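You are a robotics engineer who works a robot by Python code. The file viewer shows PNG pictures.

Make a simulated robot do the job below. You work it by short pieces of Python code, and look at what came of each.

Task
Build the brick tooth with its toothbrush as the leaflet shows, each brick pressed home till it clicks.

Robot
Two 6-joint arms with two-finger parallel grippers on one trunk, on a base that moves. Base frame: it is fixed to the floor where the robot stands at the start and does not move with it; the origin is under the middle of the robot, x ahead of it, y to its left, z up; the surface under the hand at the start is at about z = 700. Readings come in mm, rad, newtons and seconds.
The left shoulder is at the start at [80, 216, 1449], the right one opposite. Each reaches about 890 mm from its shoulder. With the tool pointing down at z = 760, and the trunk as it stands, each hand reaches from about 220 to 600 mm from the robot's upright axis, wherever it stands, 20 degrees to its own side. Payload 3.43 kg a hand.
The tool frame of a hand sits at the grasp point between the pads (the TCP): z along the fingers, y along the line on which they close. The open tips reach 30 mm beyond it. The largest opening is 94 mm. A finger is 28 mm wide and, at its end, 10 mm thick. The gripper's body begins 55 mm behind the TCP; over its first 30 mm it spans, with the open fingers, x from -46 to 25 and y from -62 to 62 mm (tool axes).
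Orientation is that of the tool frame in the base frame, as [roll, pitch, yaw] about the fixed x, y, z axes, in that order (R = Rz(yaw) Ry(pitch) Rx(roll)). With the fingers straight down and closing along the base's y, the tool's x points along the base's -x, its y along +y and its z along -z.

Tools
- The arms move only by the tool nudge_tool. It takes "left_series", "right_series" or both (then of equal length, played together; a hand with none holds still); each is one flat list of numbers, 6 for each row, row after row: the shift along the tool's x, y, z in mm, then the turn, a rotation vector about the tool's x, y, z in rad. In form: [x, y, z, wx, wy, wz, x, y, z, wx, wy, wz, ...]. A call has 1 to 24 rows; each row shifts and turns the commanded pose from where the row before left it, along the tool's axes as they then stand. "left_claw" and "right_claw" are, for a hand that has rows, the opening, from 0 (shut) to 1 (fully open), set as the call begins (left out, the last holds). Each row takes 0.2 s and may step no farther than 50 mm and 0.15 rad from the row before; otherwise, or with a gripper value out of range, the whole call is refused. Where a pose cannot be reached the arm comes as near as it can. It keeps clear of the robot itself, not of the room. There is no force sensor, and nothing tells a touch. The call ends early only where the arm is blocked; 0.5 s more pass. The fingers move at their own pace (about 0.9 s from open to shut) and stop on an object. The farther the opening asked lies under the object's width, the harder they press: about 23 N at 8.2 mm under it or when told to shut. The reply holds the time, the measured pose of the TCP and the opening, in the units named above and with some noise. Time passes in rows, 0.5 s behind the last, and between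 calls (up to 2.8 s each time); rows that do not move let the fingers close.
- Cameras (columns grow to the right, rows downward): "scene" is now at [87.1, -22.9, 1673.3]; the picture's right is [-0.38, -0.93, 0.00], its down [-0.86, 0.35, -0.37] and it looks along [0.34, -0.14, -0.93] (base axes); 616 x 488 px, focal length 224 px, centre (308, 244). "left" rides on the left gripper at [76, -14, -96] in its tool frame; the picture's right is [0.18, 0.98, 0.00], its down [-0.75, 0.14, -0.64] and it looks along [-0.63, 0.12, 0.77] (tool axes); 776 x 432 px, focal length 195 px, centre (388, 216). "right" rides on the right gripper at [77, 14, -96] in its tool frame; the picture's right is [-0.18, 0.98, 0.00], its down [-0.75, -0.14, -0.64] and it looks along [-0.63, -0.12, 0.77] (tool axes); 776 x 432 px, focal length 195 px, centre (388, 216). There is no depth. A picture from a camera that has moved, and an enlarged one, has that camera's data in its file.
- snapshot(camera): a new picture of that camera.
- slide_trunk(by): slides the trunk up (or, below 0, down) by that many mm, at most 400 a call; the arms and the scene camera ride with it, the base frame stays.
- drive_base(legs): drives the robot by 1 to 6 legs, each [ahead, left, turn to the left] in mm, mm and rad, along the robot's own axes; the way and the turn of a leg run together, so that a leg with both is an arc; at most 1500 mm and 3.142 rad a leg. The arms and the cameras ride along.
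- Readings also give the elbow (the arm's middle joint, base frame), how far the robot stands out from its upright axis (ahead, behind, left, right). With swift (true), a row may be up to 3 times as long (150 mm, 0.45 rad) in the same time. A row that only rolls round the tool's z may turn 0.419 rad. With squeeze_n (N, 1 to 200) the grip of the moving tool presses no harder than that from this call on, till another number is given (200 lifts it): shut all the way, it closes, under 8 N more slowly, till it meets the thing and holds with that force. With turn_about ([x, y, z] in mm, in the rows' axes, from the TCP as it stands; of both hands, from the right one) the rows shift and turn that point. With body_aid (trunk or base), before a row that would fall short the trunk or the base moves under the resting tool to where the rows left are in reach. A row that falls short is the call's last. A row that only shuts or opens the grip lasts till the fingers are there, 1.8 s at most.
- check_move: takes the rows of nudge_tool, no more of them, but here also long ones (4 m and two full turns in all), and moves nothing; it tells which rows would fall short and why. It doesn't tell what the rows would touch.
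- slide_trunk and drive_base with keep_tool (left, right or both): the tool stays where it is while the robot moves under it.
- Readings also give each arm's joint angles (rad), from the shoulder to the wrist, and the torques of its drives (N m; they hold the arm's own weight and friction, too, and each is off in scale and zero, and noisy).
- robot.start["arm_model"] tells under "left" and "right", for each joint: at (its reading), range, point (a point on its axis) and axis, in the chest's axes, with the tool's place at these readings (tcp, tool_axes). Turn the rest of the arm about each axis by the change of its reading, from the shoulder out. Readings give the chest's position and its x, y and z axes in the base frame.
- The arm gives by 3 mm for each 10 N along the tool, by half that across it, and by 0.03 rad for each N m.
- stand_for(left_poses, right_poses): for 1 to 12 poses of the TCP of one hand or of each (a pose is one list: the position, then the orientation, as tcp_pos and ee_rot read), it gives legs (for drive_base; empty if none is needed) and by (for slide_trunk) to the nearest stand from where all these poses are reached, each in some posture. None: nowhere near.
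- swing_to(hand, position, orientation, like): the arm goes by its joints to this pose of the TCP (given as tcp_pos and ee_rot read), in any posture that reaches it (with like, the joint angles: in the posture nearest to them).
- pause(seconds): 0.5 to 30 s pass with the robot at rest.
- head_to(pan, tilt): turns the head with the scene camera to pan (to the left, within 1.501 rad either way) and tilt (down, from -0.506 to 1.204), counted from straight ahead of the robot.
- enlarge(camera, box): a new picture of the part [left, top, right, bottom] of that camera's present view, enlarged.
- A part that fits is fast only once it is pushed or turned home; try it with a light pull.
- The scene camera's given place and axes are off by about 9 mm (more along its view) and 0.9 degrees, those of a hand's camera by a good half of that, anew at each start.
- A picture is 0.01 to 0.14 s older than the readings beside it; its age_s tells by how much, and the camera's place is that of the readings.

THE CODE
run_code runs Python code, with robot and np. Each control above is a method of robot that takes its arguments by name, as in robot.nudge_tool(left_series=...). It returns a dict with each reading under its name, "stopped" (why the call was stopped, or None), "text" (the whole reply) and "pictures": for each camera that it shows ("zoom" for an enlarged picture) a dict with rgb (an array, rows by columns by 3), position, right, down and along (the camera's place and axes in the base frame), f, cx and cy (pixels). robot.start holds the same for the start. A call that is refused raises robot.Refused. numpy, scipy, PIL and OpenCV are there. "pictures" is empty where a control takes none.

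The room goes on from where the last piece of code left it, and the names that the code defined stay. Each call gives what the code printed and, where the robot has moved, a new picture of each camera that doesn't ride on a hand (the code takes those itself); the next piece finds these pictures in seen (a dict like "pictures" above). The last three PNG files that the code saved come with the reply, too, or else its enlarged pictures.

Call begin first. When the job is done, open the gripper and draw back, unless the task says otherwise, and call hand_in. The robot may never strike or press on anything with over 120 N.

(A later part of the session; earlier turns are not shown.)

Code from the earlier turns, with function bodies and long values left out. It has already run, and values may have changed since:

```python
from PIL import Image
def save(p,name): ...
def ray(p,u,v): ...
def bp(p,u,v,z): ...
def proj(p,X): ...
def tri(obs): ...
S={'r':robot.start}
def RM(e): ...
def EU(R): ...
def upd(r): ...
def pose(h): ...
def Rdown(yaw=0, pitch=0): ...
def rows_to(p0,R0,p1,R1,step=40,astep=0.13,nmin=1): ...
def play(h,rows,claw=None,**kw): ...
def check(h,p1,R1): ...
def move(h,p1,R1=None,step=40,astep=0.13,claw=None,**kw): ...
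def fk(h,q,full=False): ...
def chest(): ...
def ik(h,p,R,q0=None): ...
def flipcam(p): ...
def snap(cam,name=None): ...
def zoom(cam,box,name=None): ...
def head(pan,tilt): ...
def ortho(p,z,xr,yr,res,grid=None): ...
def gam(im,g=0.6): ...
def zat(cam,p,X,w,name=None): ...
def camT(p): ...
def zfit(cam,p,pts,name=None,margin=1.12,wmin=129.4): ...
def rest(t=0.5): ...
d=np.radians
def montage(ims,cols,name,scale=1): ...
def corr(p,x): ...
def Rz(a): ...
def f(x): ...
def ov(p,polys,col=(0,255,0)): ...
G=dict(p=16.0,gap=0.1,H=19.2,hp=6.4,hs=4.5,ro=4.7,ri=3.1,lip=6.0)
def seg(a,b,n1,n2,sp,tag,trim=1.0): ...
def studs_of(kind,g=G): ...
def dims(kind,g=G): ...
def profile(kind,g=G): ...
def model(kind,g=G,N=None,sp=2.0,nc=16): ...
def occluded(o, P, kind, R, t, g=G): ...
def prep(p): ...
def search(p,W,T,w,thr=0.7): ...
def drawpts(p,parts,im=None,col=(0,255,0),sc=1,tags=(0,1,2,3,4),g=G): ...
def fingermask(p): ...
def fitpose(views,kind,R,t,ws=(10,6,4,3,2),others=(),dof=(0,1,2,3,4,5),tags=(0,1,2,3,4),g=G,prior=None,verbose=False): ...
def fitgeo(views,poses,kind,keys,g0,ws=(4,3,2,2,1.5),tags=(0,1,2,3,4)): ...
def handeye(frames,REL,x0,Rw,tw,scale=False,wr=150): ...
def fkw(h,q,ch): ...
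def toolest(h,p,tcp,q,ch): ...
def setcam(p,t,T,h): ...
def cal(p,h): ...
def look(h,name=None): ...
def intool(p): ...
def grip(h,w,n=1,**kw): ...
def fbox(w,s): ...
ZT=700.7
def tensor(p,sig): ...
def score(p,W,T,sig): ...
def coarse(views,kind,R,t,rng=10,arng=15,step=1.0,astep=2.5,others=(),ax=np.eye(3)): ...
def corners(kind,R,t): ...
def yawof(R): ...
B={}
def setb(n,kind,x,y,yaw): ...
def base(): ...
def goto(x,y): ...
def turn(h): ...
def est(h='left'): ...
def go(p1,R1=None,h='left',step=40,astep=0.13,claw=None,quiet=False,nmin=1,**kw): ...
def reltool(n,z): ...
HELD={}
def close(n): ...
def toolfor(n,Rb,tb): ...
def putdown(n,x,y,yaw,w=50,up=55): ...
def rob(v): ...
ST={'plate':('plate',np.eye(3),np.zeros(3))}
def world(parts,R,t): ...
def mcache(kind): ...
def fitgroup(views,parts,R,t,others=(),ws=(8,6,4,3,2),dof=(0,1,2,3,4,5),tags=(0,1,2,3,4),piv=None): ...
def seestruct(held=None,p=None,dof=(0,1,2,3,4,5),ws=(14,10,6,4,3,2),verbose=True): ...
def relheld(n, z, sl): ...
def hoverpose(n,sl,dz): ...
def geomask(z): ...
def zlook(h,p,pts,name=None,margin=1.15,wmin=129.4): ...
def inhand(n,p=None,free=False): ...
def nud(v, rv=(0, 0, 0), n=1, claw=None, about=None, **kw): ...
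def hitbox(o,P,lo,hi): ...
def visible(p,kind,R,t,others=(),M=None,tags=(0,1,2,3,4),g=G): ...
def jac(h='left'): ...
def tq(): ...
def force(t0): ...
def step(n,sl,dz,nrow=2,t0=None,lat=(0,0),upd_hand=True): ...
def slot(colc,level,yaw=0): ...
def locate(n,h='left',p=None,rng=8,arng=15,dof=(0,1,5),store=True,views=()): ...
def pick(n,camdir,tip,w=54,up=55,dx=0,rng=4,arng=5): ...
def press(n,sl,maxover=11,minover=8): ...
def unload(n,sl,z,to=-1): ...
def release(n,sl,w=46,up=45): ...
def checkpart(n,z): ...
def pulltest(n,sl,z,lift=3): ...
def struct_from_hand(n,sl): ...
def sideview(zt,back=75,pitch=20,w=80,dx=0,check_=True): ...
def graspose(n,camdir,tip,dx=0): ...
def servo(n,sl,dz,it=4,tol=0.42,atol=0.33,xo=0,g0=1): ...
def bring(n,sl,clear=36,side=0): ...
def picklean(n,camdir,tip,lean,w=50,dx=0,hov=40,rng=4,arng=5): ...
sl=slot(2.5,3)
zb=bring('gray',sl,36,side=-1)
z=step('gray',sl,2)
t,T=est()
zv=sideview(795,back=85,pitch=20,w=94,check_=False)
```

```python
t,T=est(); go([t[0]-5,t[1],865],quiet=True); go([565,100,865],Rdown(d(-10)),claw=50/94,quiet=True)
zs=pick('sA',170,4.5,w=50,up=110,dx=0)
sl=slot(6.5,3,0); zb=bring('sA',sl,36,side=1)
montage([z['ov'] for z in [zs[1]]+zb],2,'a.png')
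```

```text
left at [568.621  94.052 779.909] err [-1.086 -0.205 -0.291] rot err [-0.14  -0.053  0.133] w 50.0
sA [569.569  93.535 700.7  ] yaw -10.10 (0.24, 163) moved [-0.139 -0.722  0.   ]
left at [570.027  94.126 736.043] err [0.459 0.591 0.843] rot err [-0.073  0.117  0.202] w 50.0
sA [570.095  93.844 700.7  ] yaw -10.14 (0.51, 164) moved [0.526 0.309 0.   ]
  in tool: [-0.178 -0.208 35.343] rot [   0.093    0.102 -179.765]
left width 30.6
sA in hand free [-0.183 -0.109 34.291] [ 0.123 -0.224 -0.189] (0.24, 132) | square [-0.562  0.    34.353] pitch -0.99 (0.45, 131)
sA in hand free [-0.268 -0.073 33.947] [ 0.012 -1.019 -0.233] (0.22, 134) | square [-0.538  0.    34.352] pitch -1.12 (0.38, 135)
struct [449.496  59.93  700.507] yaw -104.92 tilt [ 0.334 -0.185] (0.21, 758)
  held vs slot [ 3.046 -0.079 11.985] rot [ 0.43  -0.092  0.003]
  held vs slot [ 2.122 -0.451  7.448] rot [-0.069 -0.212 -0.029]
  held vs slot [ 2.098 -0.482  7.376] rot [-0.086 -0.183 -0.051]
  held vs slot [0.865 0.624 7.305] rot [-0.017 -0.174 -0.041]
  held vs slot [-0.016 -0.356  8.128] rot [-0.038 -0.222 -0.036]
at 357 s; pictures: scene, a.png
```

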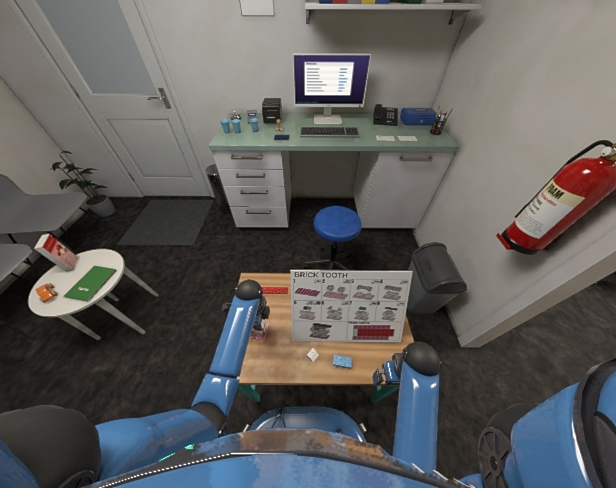

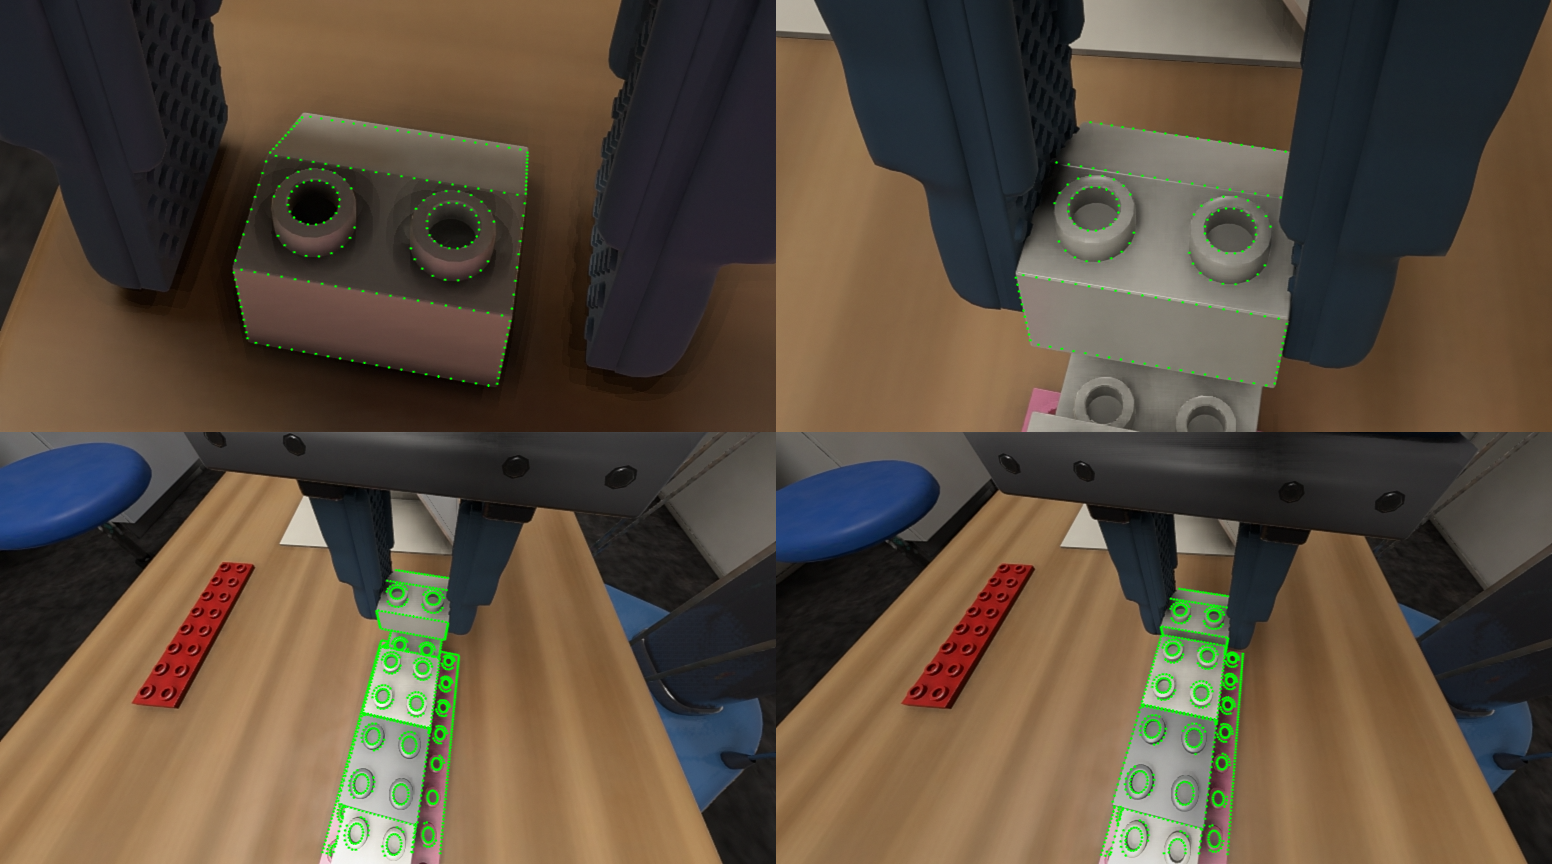

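```python
for lip in (5.6,6.0,6.3,6.6,7.0,7.4):
    g=dict(G);g['lip']=lip; out=[]
    for zz in zs[:2]:
        R_,t_,e=fitpose([zz],'slope',B['sA'][1],B['sA'][2],ws=(8,6,4,3,2),dof=(0,1,2,5),g=g); out.append(e)
    zt=zb[0]['zt']; R_,t_,e=fitpose([zt],'slope',*HELD['sA'],ws=(6,4,3,2),g=g)
    print(lip,out,e,t_,np.degrees(EU(R_@np.diag([1,-1,-1.])@Rz(np.pi))))
```

```text
5.6 [(0.21, 153), (0.23, 166)] (0.21, 122) [-0.526 -0.073 33.951] [ 0.048 -1.567 -0.244]
6.0 [(0.23, 167), (0.22, 166)] (0.22, 134) [-0.268 -0.073 33.947] [ 0.012 -1.019 -0.233]
6.3 [(0.23, 167), (0.25, 168)] (0.21, 137) [-0.11  -0.115 33.98 ] [ 0.089 -0.633 -0.15 ]
6.6 [(0.22, 168), (0.23, 168)] (0.15, 137) [-0.118 -0.109 34.197] [ 0.118 -0.372 -0.151]
7.0 [(0.24, 167), (0.28, 168)] (0.31, 136) [-0.188 -0.068 34.612] [ 0.14  -0.027 -0.215]
7.4 [(0.28, 168), (0.24, 156)] (0.3, 135) [-0.044 -0.124 34.787] [ 0.265  0.468 -0.128]
at 357 s; pictures: none, as the robot has not moved
```

```python
G['lip']=6.5
R_,t_=HELD['sA']; HELD['sA']=fitpose([zb[0]['zt']],'slope',R_,t_,ws=(6,4,3,2),dof=(0,2,4))[:2]; print(HELD['sA'][1],np.degrees(EU(HELD['sA'][0]@np.diag([1,-1,-1.])@Rz(np.pi))))
def step(n,sl,dz,nrow=2,t0=None,lat=(0,0),upd_hand=True):
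    r=nud([lat[0],lat[1],-dz],n=nrow); S['cmd']-=dz; p=look('left')
    z=seestruct(n,p,ws=(8,5,3,2),verbose=False)
    if upd_hand:
        kind=B[n][0]; R,t=HELD[n]; tt,T=p['tool']; zz=intool(zlook('left',p,corners(kind,T@R,tt+T@t),margin=1.25))
        oth=[(k,T.T@r_,T.T@(x-tt)) for k,r_,x in world(ST.values(),*z['st'])]
        HELD[n]=fitpose([zz],kind,R,t,ws=(10,6,4,3,2),dof=(2,) if kind=='slope' else (0,2,4),others=oth)[:2]
    print('cmd %.1f'%S['cmd'],'F',force(t0).round(0) if t0 is not None else '','hand z %.2f'%HELD[n][1][2],end=''); z['rel']=relheld(n,z,sl); z['stopped']=r.get('stopped'); return z
z=servo('sA',sl,7,xo=0.15,tol=0.42,g0=0.8)
S['minz']=32
z=press('sA',sl,maxover=12,minover=10); save(z,'a.png')
```

```text
[-0.314  0.    34.448] [ 0.    -0.506 -0.   ]
  held vs slot [-0.234 -0.369  7.954] rot [-0.042  0.411 -0.043]
cmd 3.0 F [ 1.  1. -3.] hand z 34.41  held vs slot [0.131 0.033 3.518] rot [-0.02   0.406 -0.107]
cmd 0.0 F [ 0.  3. -5.] hand z 34.40  held vs slot [0.128 0.048 3.228] rot [ 0.035  0.307 -0.118]
cmd -2.0 F [  3.   2. -14.] hand z 34.40  held vs slot [0.118 0.082 2.513] rot [ 0.038  0.328 -0.115]
cmd -4.0 F [  3.   1. -12.] hand z 34.39  held vs slot [0.123 0.071 0.448] rot [ 0.041  0.431 -0.104]
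cmd -6.0 F [  3.   3. -17.] hand z 34.39  held vs slot [0.097 0.093 0.301] rot [ 0.162  0.308 -0.12 ]
cmd -8.0 F [  1.  -1. -21.] hand z 34.39  held vs slot [0.142 0.091 0.173] rot [ 0.164  0.255 -0.137]
cmd -10.0 F [  5.  -0. -28.] hand z 34.40  held vs slot [0.149 0.071 0.065] rot [ 0.146  0.339 -0.138]
at 362 s; pictures: scene, a.png
```

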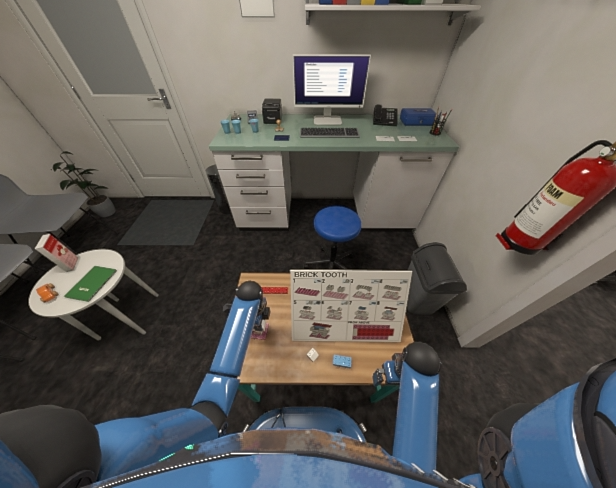

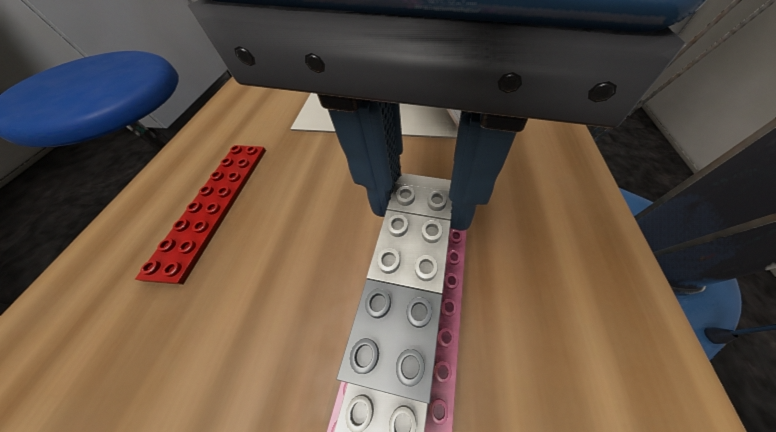

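```python
z=step('sA',sl,1.5); zp=pulltest('sA',sl,z,lift=2); zr=release('sA',sl,up=45)
t,T=est(); go([330,-30,850],Rdown(d(-50)),claw=50/94,quiet=True); go([290,-170,830],Rdown(d(20)),quiet=True); p=look('left')
Image.fromarray(ortho(p,720,(220,420),(-340,-100),0.4,50)).save('b.png'); montage([zr['ov'],p],2,'a.png')
```

```text
cmd -11.5 F  hand z 34.41  held vs slot [0.13  0.107 0.008] rot [ 0.227  0.286 -0.139]
cmd 0.0 F  hand z 34.42  held vs slot [ 0.134  0.091 -0.057] rot [ 0.19   0.254 -0.159]
struct [448.203  61.053 702.572] yaw -104.82 tilt [ 0.27  -0.618] (0.23, 609)
  held vs slot [ 0.096  0.109 -0.012] rot [ 0.201  0.28  -0.138]
  pull: plate rose by 1.38
struct [448.75   61.338 701.052] yaw -104.79 tilt [ 0.225 -0.581] (0.23, 612)
  held vs slot [ 0.099  0.104 -0.022] rot [ 0.194  0.286 -0.138]
left width 45.8
struct [448.631  60.378 701.498] yaw -105.34 tilt [ 0.089 -0.255] (0.2, 875)
  check sA [ 0.125 -0.086  0.219] [-0.264  0.147  0.117] (0.21, 733) (0.11, 144)
at 372 s; pictures: scene, b.png, a.png
```

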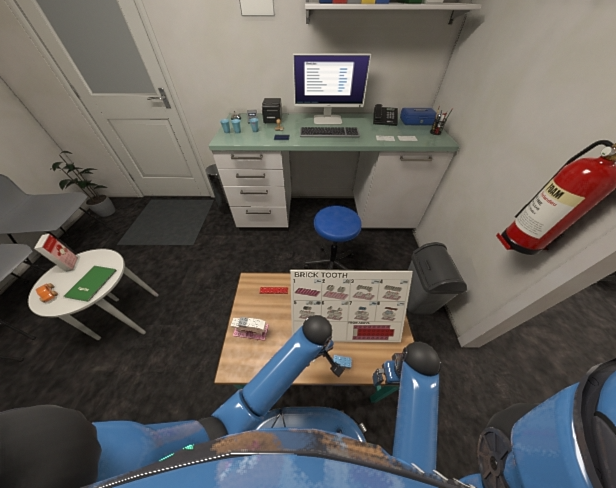

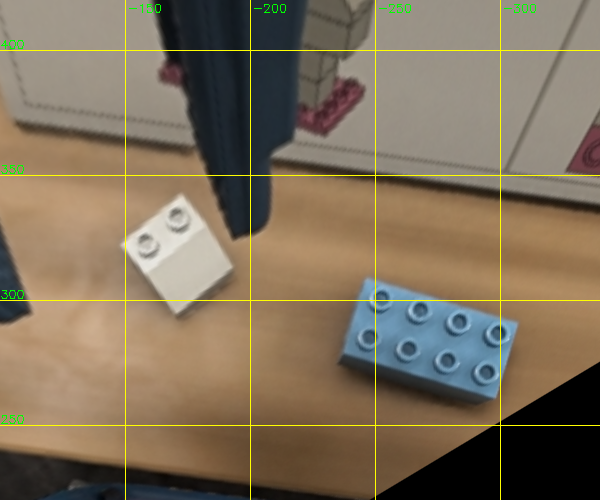

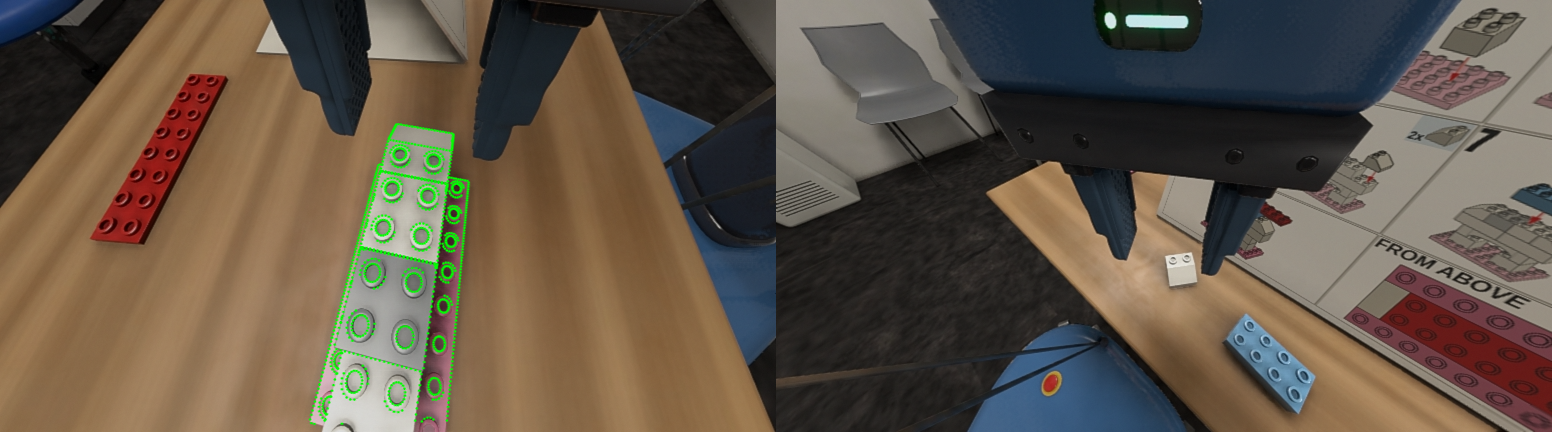

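```python
setb('sB','slope',319,-171,-141); setb('blue','b24',286,-271,-106)
locate('sB',p=p,rng=6,arng=10); locate('blue',p=p,rng=6,arng=10)
zs=pick('sB',-141,4.5,w=48,up=110,dx=0)
go([330,-30,850],Rdown(d(-50)),quiet=True); go([400,90,850],Rdown(d(-105)),quiet=True)
sl=slot(0.5,3,180); zb=bring('sB',sl,36,side=-1)
montage([z['ov'] for z in [zs[1]]+zb],2,'a.png')
```

```text
sB [ 320.541 -170.158  700.7  ] yaw -140.42 (0.16, 151) moved [1.541 0.842 0.   ]
blue [ 284.984 -272.262  700.7  ] yaw -106.59 (0.12, 378) moved [-1.016 -1.262  0.   ]
left at [ 319.679 -170.835  781.419] err [-0.862 -0.676  1.219] rot err [-0.067  0.039 -0.05 ] w 47.5
sB [ 321.154 -170.696  700.7  ] yaw -140.33 (0.45, 153) moved [ 0.613 -0.538  0.   ]
left at [ 321.538 -170.059  734.407] err [ 0.385  0.637 -0.793] rot err [-0.072 -0.299 -0.177] w 47.5
sB [ 322.117 -169.646  700.7  ] yaw -140.59 (0.54, 149) moved [0.963 1.05  0.   ]
  in tool: [-0.601  0.095 33.709] rot [-0.245  0.185  0.084]
left width 31.2
sB in hand free [-0.714  0.243 33.697] [-0.836  1.147 -0.3  ] (0.32, 115) | square [-0.684  0.    33.608] pitch 1.05 (0.4, 115)
sB in hand free [-0.646 -0.139 33.414] [0.212 0.793 0.216] (0.18, 111) | square [-0.69   0.    33.551] pitch 0.93 (0.33, 112)
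struct [447.826  61.432 700.928] yaw -105.31 tilt [ 0.139 -0.413] (0.19, 662)
  held vs slot [-4.125 -0.248 11.727] rot [ 0.321 -0.38   0.027]
  held vs slot [-1.164  0.347  8.256] rot [-0.287  0.077 -0.016]
  held vs slot [-1.154  0.356  8.249] rot [-0.286  0.078 -0.01 ]
  held vs slot [-0.968  0.373  6.702] rot [-0.266  0.005  0.045]
  held vs slot [-0.34  -0.174  7.246] rot [ 0.179 -0.273 -0.   ]
at 389 s; pictures: scene, a.png
```

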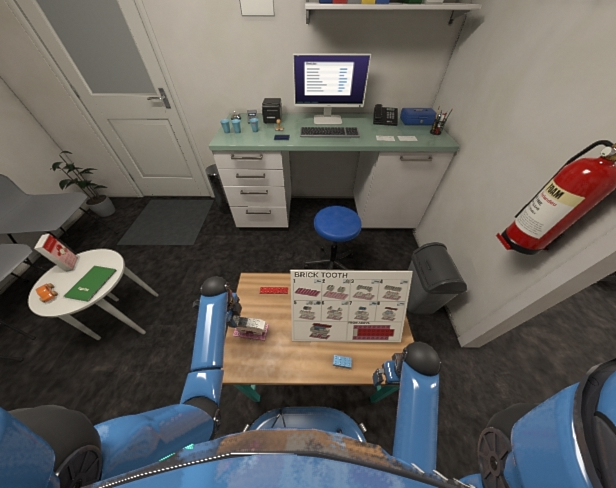

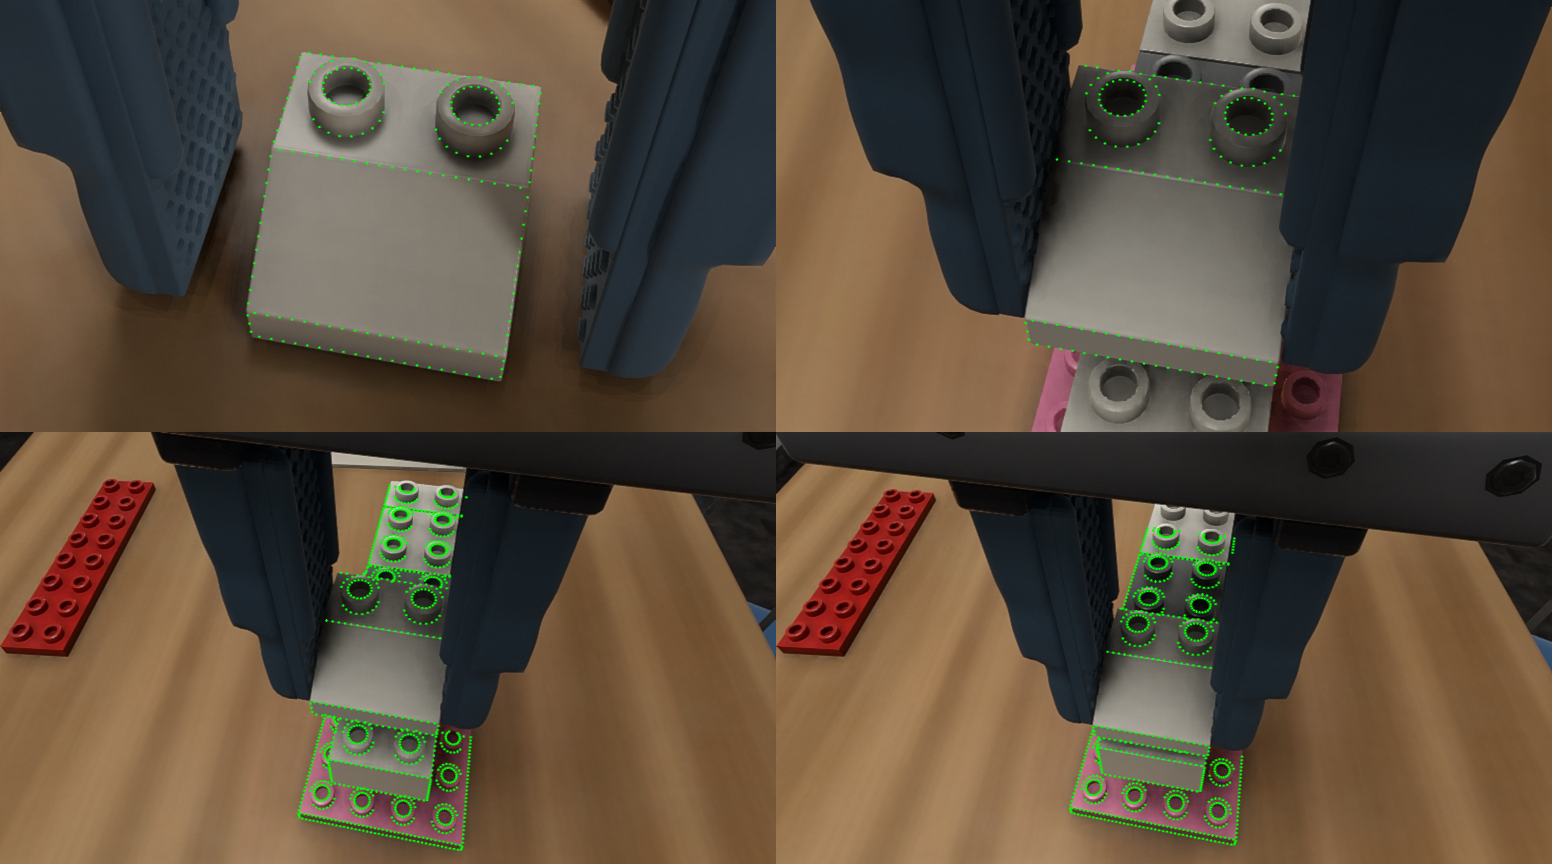

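```python
S['minz']=31.5
z=press('sB',sl,maxover=12,minover=10); save(z,'a.png')
```

```text
cmd 3.0 F [-2. -0.  2.] hand z 33.53  held vs slot [-0.244 -0.371  4.19 ] rot [ 0.092 -0.308  0.007]
cmd 0.0 F [ 0.  1. -4.] hand z 33.52  held vs slot [0.038 0.079 2.783] rot [ 0.138 -0.099 -0.144]
cmd -2.0 F [-0.  1. -6.] hand z 33.52  held vs slot [0.039 0.074 2.6  ] rot [ 0.184 -0.048 -0.128]
cmd -4.0 F [  0.   1. -10.] hand z 33.51  held vs slot [0.054 0.084 1.564] rot [ 0.209 -0.017 -0.122]
cmd -6.0 F [  5.  -0. -17.] hand z 33.49  held vs slot [ 0.054  0.092 -0.198] rot [ 0.222 -0.013 -0.111]
cmd -8.0 F [  2.  -1. -16.] hand z 33.49  held vs slot [ 0.032  0.096 -0.231] rot [ 0.19   0.135 -0.102]
cmd -10.0 F [  3.   0. -20.] hand z 33.47  held vs slot [ 0.057  0.097 -0.348] rot [ 0.116  0.323 -0.077]
at 394 s; pictures: scene, a.png
```

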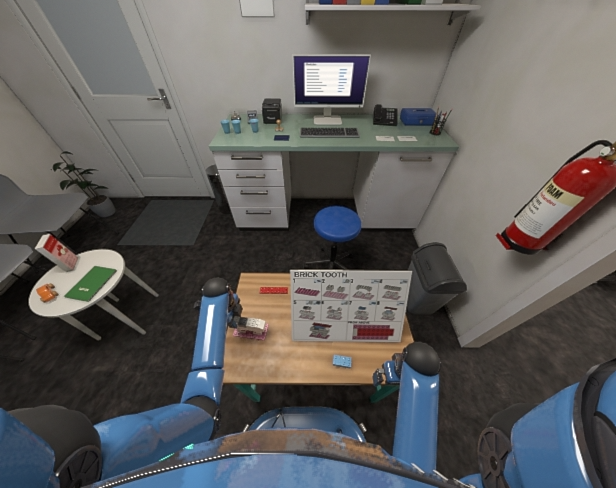

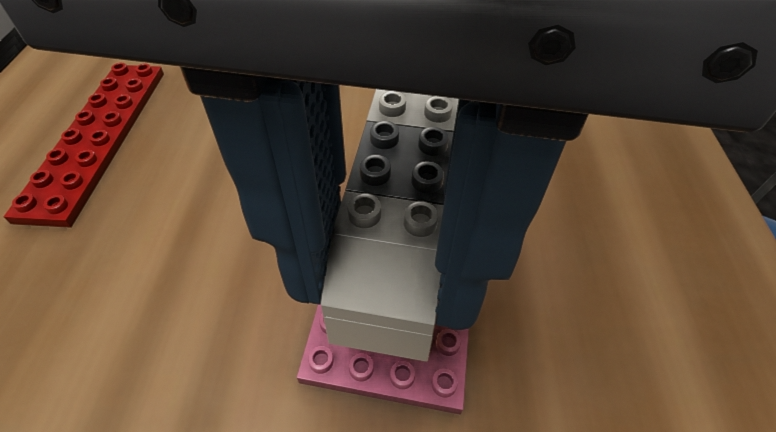

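```python
z=step('sB',sl,2); zp=pulltest('sB',sl,z,lift=2.5); zr=release('sB',sl,up=45)
for P in ([250,-560,860],[270,-500,860]):
    c=check('right',P,Rdown(base()[2])); print(c)
    if 'every row' in c: move('right',P,Rdown(base()[2])); break
go([350,20,855],claw=52/94,quiet=True); go([300,-150,840],Rdown(d(-106)),quiet=True)
print(check('left',*graspose('blue',73,6)))
zs=pick('blue',73,6,w=52,up=90,dx=0)
montage([zr['ov']]+[z['ov'] for z in zs],2,'a.png')
```

```text
cmd -12.0 F  hand z 33.36  held vs slot [ 0.088  0.164 -0.438] rot [ 0.216  0.342 -0.096]
cmd -0.4 F  hand z 33.37  held vs slot [ 0.292  0.161 -0.608] rot [ 0.167  0.459 -0.089]
struct [448.184  60.468 704.902] yaw -105.20 tilt [ 0.273 -0.141] (0.16, 453)
  held vs slot [ 0.054  0.143 -0.452] rot [ 0.21   0.255 -0.102]
  pull: plate rose by 3.45
struct [447.301  60.447 701.574] yaw -105.24 tilt [ 0.233 -0.18 ] (0.16, 456)
  held vs slot [ 0.059  0.15  -0.455] rot [ 0.194  0.259 -0.103]
left width 46.2
struct [448.237  60.287 701.948] yaw -105.17 tilt [ 0.125 -0.165] (0.18, 1190)
  check sB [ 0.387  0.107 -0.751] [-0.087 -0.44  -0.104] (0.17, 1032) (0.21, 157)
right hand would fall short: row 1, 2 (row 1: the arm would meet the robot's body; short by 89.0 mm and 0.0 rad; another posture of the arm reaches the last pose; with body_aid the robot looks for a place from which the rows are in reach)
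right hand would fall short: row 1, 2 (row 1: the arm would meet the robot's body; short by 64.0 mm and 0.0 rad; another posture of the arm reaches the last pose; with body_aid the robot looks for a place from which the rows are in reach)
every row is in reach
left at [ 285.293 -273.174  780.951] err [ 0.309 -0.912 -0.749] rot err [-0.004 -0.021  0.053] w 51.8
blue [ 285.571 -272.923  700.7  ] yaw -106.64 (0.24, 359) moved [ 0.587 -0.662  0.   ]
left at [ 284.869 -272.227  736.597] err [-0.702  0.697 -0.103] rot err [-0.018  0.005  0.02 ] w 51.8
blue [ 285.131 -272.062  700.7  ] yaw -106.69 (0.58, 358) moved [-0.44   0.862  0.   ]
  in tool: [ 0.245  0.203 35.897] rot [  -0.      -0.018 -179.925]
left width 30.8
blue in hand free [-0.644 -0.076 37.011] [ 0.169 -0.086  0.097] (0.16, 319) | square [-0.647  0.    37.02 ] pitch -0.08 (0.18, 319)
at 409 s; pictures: scene, a.png
```

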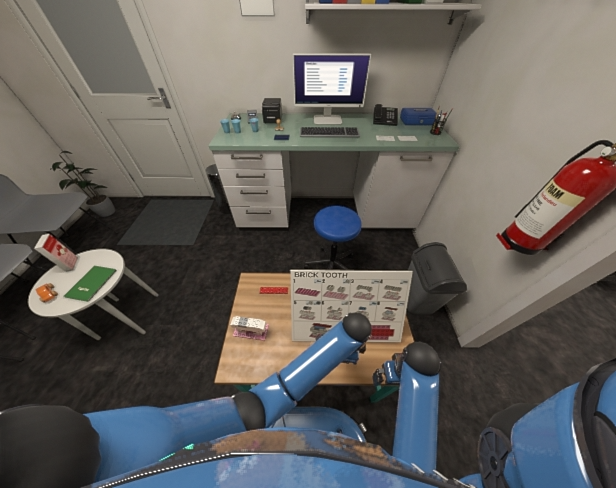

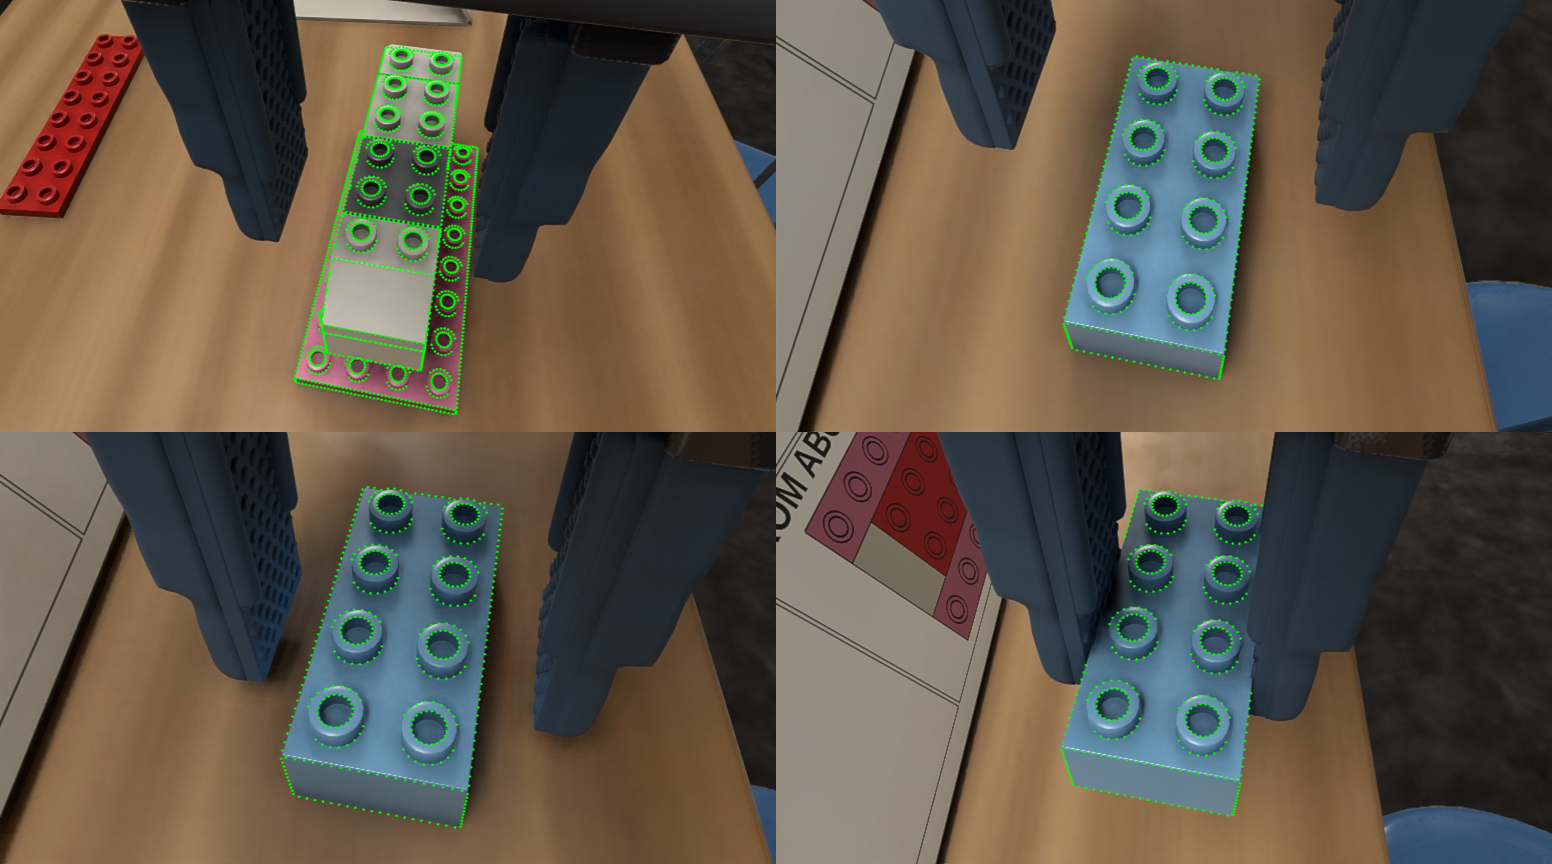

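```python
go([310,-60,845],quiet=True); upd(robot.slide_trunk(by=20))
sl=slot(3.5,4); P,R=hoverpose('blue',sl,30); print(P,ik('left',P,R))
zb=bring('blue',sl,30)
montage([z['ov'] for z in zb[1:]],2,'a.png')
```

```text
[448.393  60.862 852.04 ] (array([-0.014,  0.049,  0.   ,  1.782, -0.001, -1.831, -1.696]), np.float64(1.767800210866214e-13))
blue in hand free [-0.664 -0.144 37.009] [ 0.29  -0.091  0.115] (0.2, 316) | square [-0.691  0.    37.051] pitch -0.10 (0.2, 317)
struct [448.203  59.793 700.275] yaw -105.25 tilt [ 0.194 -0.149] (0.15, 513)
  held vs slot [-0.153 -0.124 12.026] rot [ 0.156 -0.074  0.176]
  held vs slot [-0.218 -0.105  7.661] rot [ 0.116 -0.085 -0.359]
  held vs slot [-0.231 -0.169  7.479] rot [ 0.16  -0.086  0.173]
at 416 s; pictures: scene, a.png
```

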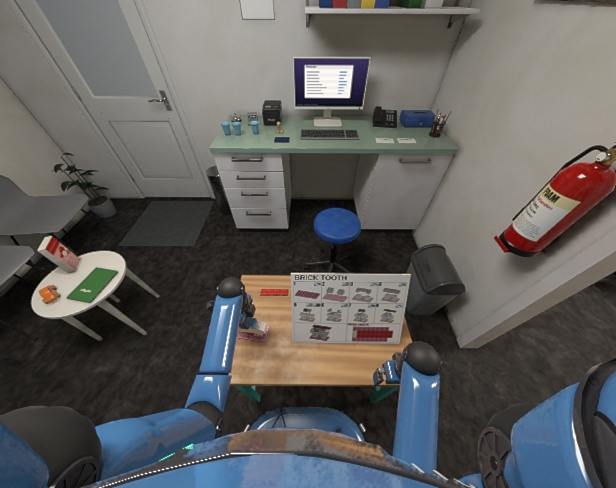

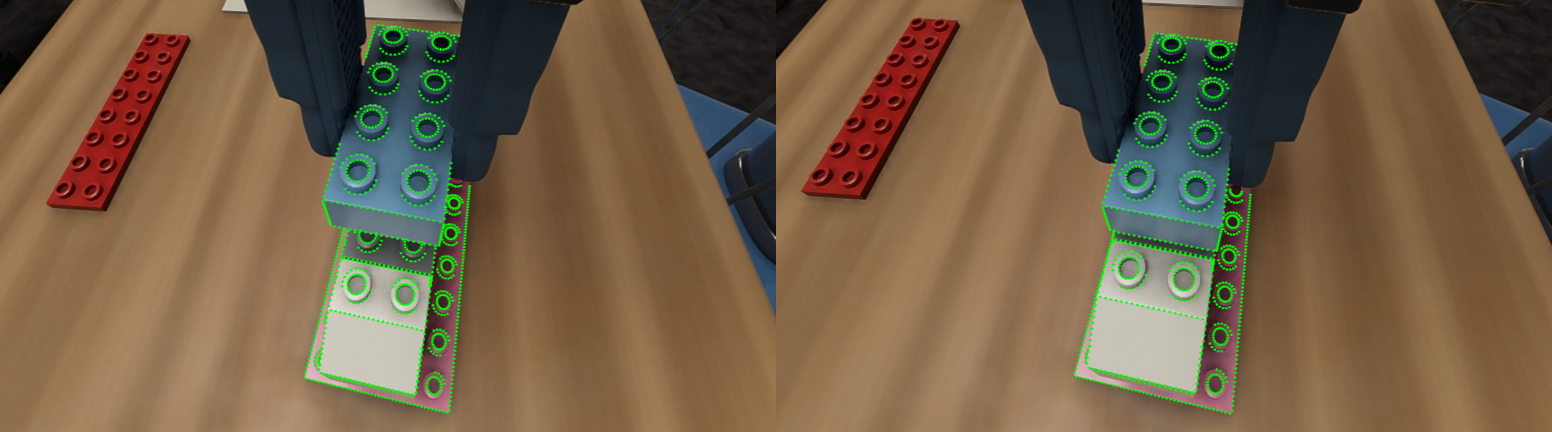

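```python
S['minz']=34
z=press('blue',sl,maxover=16,minover=14); save(z,'a.png')
```

```text
cmd 3.0 F [ 0. -0. -4.] hand z 37.05  held vs slot [0.189 0.083 3.865] rot [ 0.163 -0.1    0.162]
cmd 0.0 F [  1.  -0. -10.] hand z 37.05  held vs slot [0.193 0.075 3.417] rot [ 0.215 -0.063  0.17 ]
cmd -2.0 F [  1.  -1. -14.] hand z 37.05  held vs slot [0.217 0.104 3.072] rot [ 0.253 -0.035  0.173]
cmd -4.0 F [  6.  -4. -23.] hand z 37.04  held vs slot [0.211 0.101 2.911] rot [ 0.289 -0.103  0.146]
cmd -6.0 F [  5.  -0. -23.] hand z 37.02  held vs slot [0.176 0.123 2.893] rot [ 0.342 -0.166  0.139]
cmd -8.0 F [  3.  -0. -21.] hand z 37.00  held vs slot [ 0.2    0.169 -0.157] rot [0.264 0.048 0.178]
cmd -10.0 F [  5.  -3. -29.] hand z 36.97  held vs slot [ 0.203  0.169 -0.133] rot [0.262 0.048 0.183]
cmd -12.0 F [  4.  -4. -30.] hand z 36.94  held vs slot [ 0.184  0.186 -0.121] rot [0.293 0.077 0.182]
cmd -14.0 F [  6.  -4. -36.] hand z 36.54  held vs slot [ 0.175  0.234 -0.122] rot [0.41  0.077 0.172]
at 423 s; pictures: scene, a.png
```

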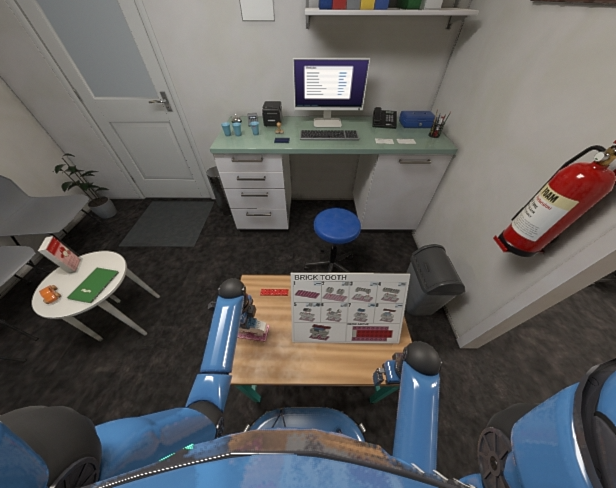

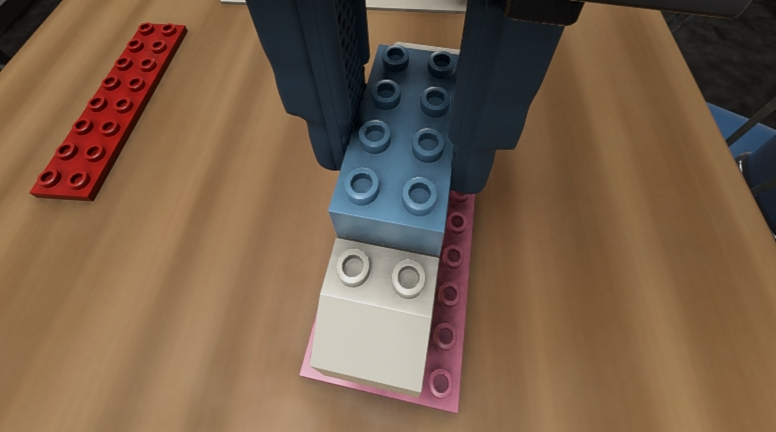

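```python
zp=pulltest('blue',sl,z,lift=2.5); zr=release('blue',sl,up=40)
t,T=est(); go([370,80,t[2]],quiet=True)
zv=sideview(825,back=90,pitch=20,w=94,check_=False)
montage([zv['ov'],zv['rgb']],1,'a.png',1.6)
```

```text
cmd -0.1 F  hand z 36.27  held vs slot [0.078 0.148 0.103] rot [0.417 0.122 0.159]
struct [447.964  60.063 704.087] yaw -105.27 tilt [ 0.607 -0.016] (0.15, 425)
  held vs slot [0.09  0.175 0.085] rot [0.422 0.122 0.168]
  pull: plate rose by 2.79
struct [448.483  60.804 701.183] yaw -105.26 tilt [ 0.528 -0.091] (0.16, 424)
  held vs slot [0.088 0.172 0.089] rot [0.42  0.117 0.162]
left width 45.5
struct [448.382  60.398 701.789] yaw -105.09 tilt [ 0.259 -0.166] (0.19, 967)
  check blue [-0.157 -0.104  0.374] [-0.184  0.377  0.04 ] (0.18, 603) (0.12, 361)
struct [446.763  60.28  701.   ] yaw -105.10 tilt [ 0.361 -0.171] (0.36, 1662)
at 432 s; pictures: scene, a.png
```

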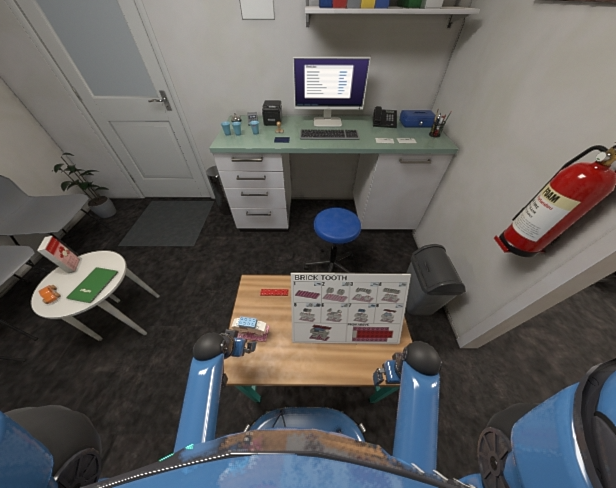

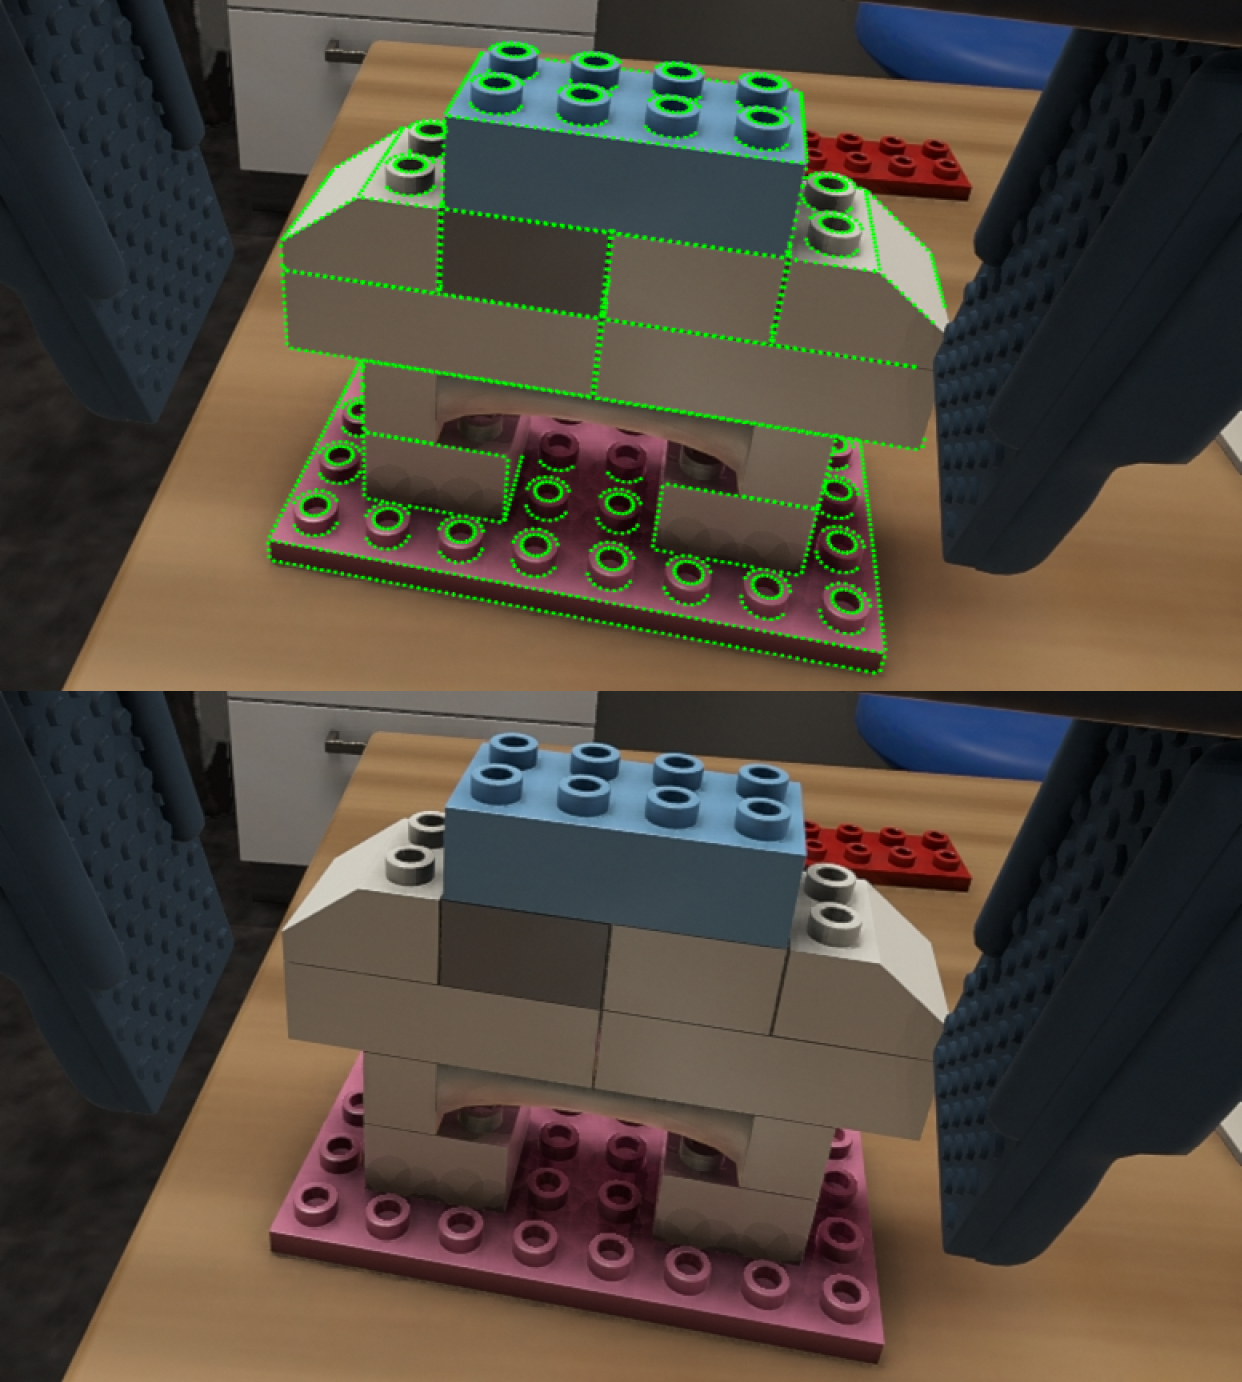

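```python
t,T=est(); Rr=Rdown(d(-98.5)); go([360,110,870],quiet=True); print(check('left',[420,160,872],Rr)); go([420,160,872],Rr,claw=50/94,quiet=True); go([605,40,872],Rr)
upd(robot.slide_trunk(by=-78)); print(pose('left')[0],pose('right')[0])
z0=locate('red',rng=8,arng=5)
P,R=graspose('red',81,1.0,16); go(P+[0,0,40],R); z1=locate('red',rng=3,arng=2.5,dof=(0,1,2,5),store=True)
B['red'][2][2]=ZT
P,R=graspose('red',81,1.0,16); go(P+[0,0,15],R,step=15); go(P+[0,0,2.5],R,step=6); z2=locate('red',rng=2,arng=2.5,dof=(0,1,2,5)); reltool('red',z2)
montage([z0['ov'],z1['ov'],z2['ov']],2,'a.png')
```

```text
every row is in reach
left at [603.486  40.813 870.962] err [-1.514  0.813 -1.038] rot err [-0.024  0.205  0.01 ] w 50.4
[604.1  41.1 793.4] [ 190.2 -394.1  784.4]
red [618.276 -19.548 700.7  ] yaw -98.41 (0.24, 574) moved [-0.132  1.676  0.   ]
left at [620.761  -3.237 771.275] err [ 0.144  0.483 -0.425] rot err [ 0.137  0.277 -0.02 ] w 50.4
red [617.981 -19.283 701.14 ] yaw -98.38 (0.13, 539) moved [-0.295  0.265  0.44 ]
left at [620.709  -3.814 746.72 ] err [ 0.397 -0.36   0.02 ] rot err [-0.025 -0.322 -0.172] w 50.4
left at [619.379  -3.86  734.63 ] err [-0.933 -0.407  0.43 ] rot err [ 0.005 -0.241  0.408] w 50.4
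red [618.563 -19.925 701.271] yaw -98.42 (0.14, 475) moved [ 0.582 -0.642  0.571]
  in tool: [-16.045   1.281  33.354] rot [  -0.237    0.041 -179.55 ]
at 442 s; pictures: scene, a.png
```

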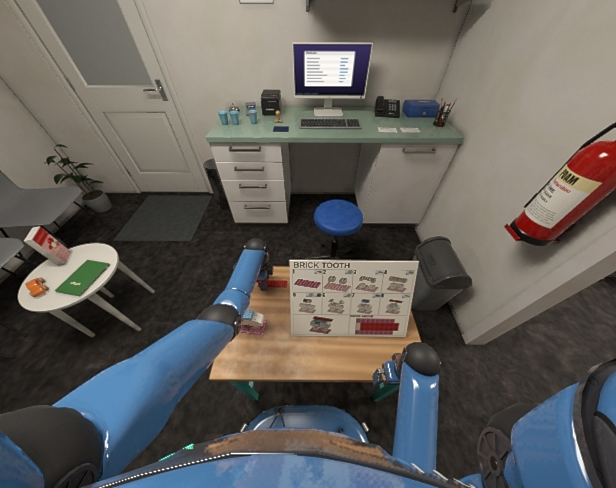

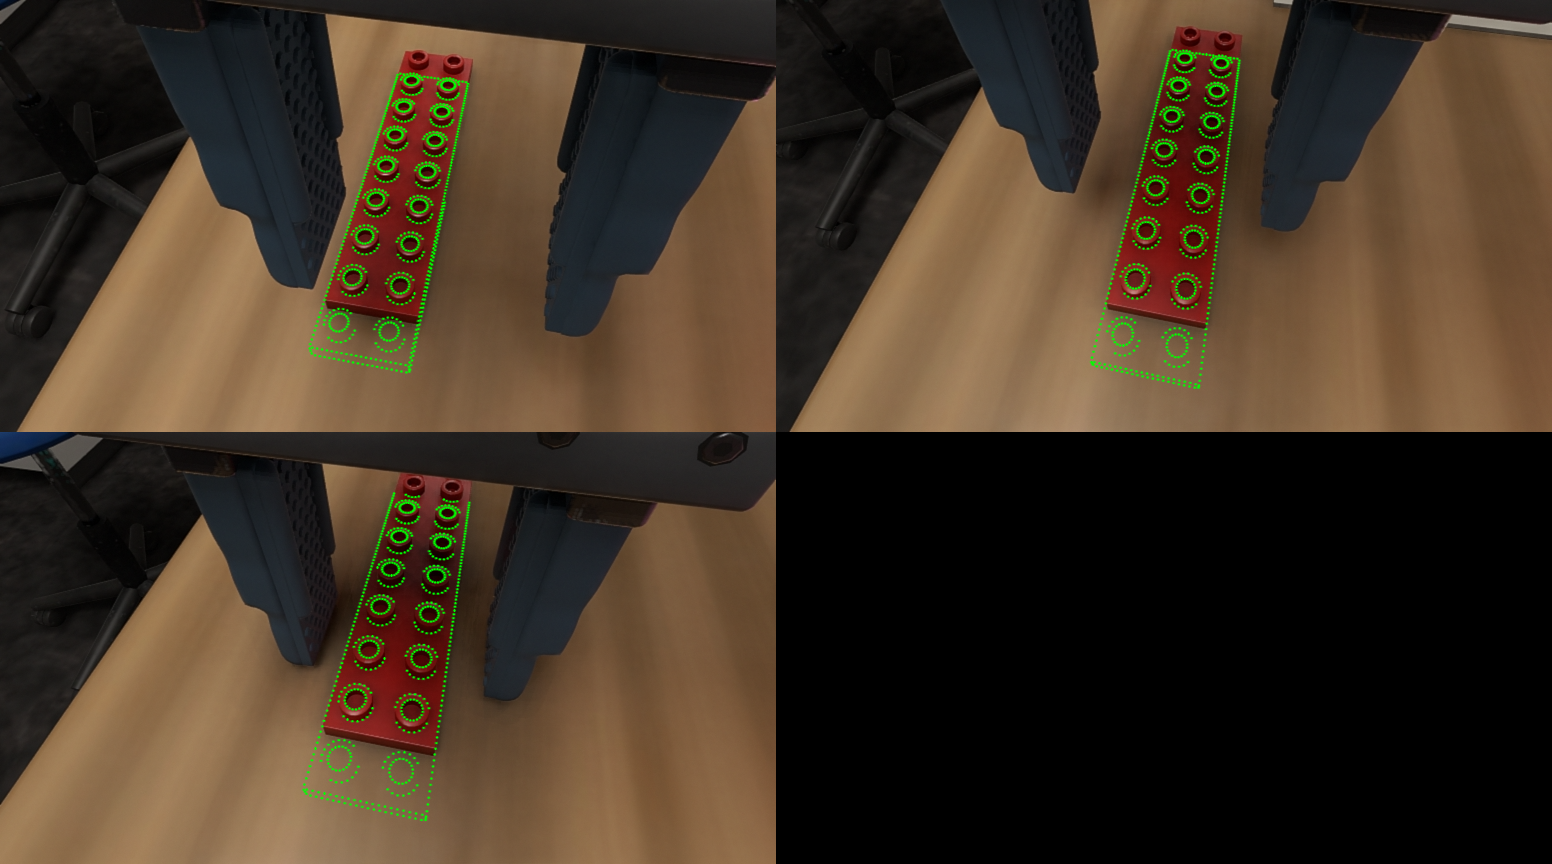

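```python
k,Rb,tb=B['red']; B['red']=(k,Rb,tb+16*Rb[:,0]); B['red'][2][2]=ZT
P,R=graspose('red',81,1.0,16); go(P+[0,0,2.5],R,step=6); z2=locate('red',rng=2,arng=2.5,dof=(0,1,2,5)); reltool('red',z2)
t,T=z2['tool']; e=T.T@(B['red'][2]-t); S['T']=z2['tool']
nud(T@[e[0]+16,e[1],e[2]-31.0],n=2); z3=locate('red',rng=0,dof=(0,1,2,5)); reltool('red',z3)
montage([z2['ov'],z3['ov']],2,'a.png')
```

```text
left at [619.141 -19.43  734.098] err [ 0.578  0.494 -0.102] rot err [ 0.111  0.272 -0.007] w 50.4
red [616.321 -35.667 700.945] yaw -98.38 (0.15, 572) moved [0.1   0.085 0.245]
  in tool: [-16.515  -0.245  33.135] rot [  0.285   0.07  179.958]
red [616.901 -35.755 701.473] yaw -98.41 (0.14, 566) moved [ 0.58  -0.088  0.528]
  in tool: [-15.356  -0.059  31.012] rot [  0.317   0.032 179.932]
at 444 s; pictures: scene, a.png
```

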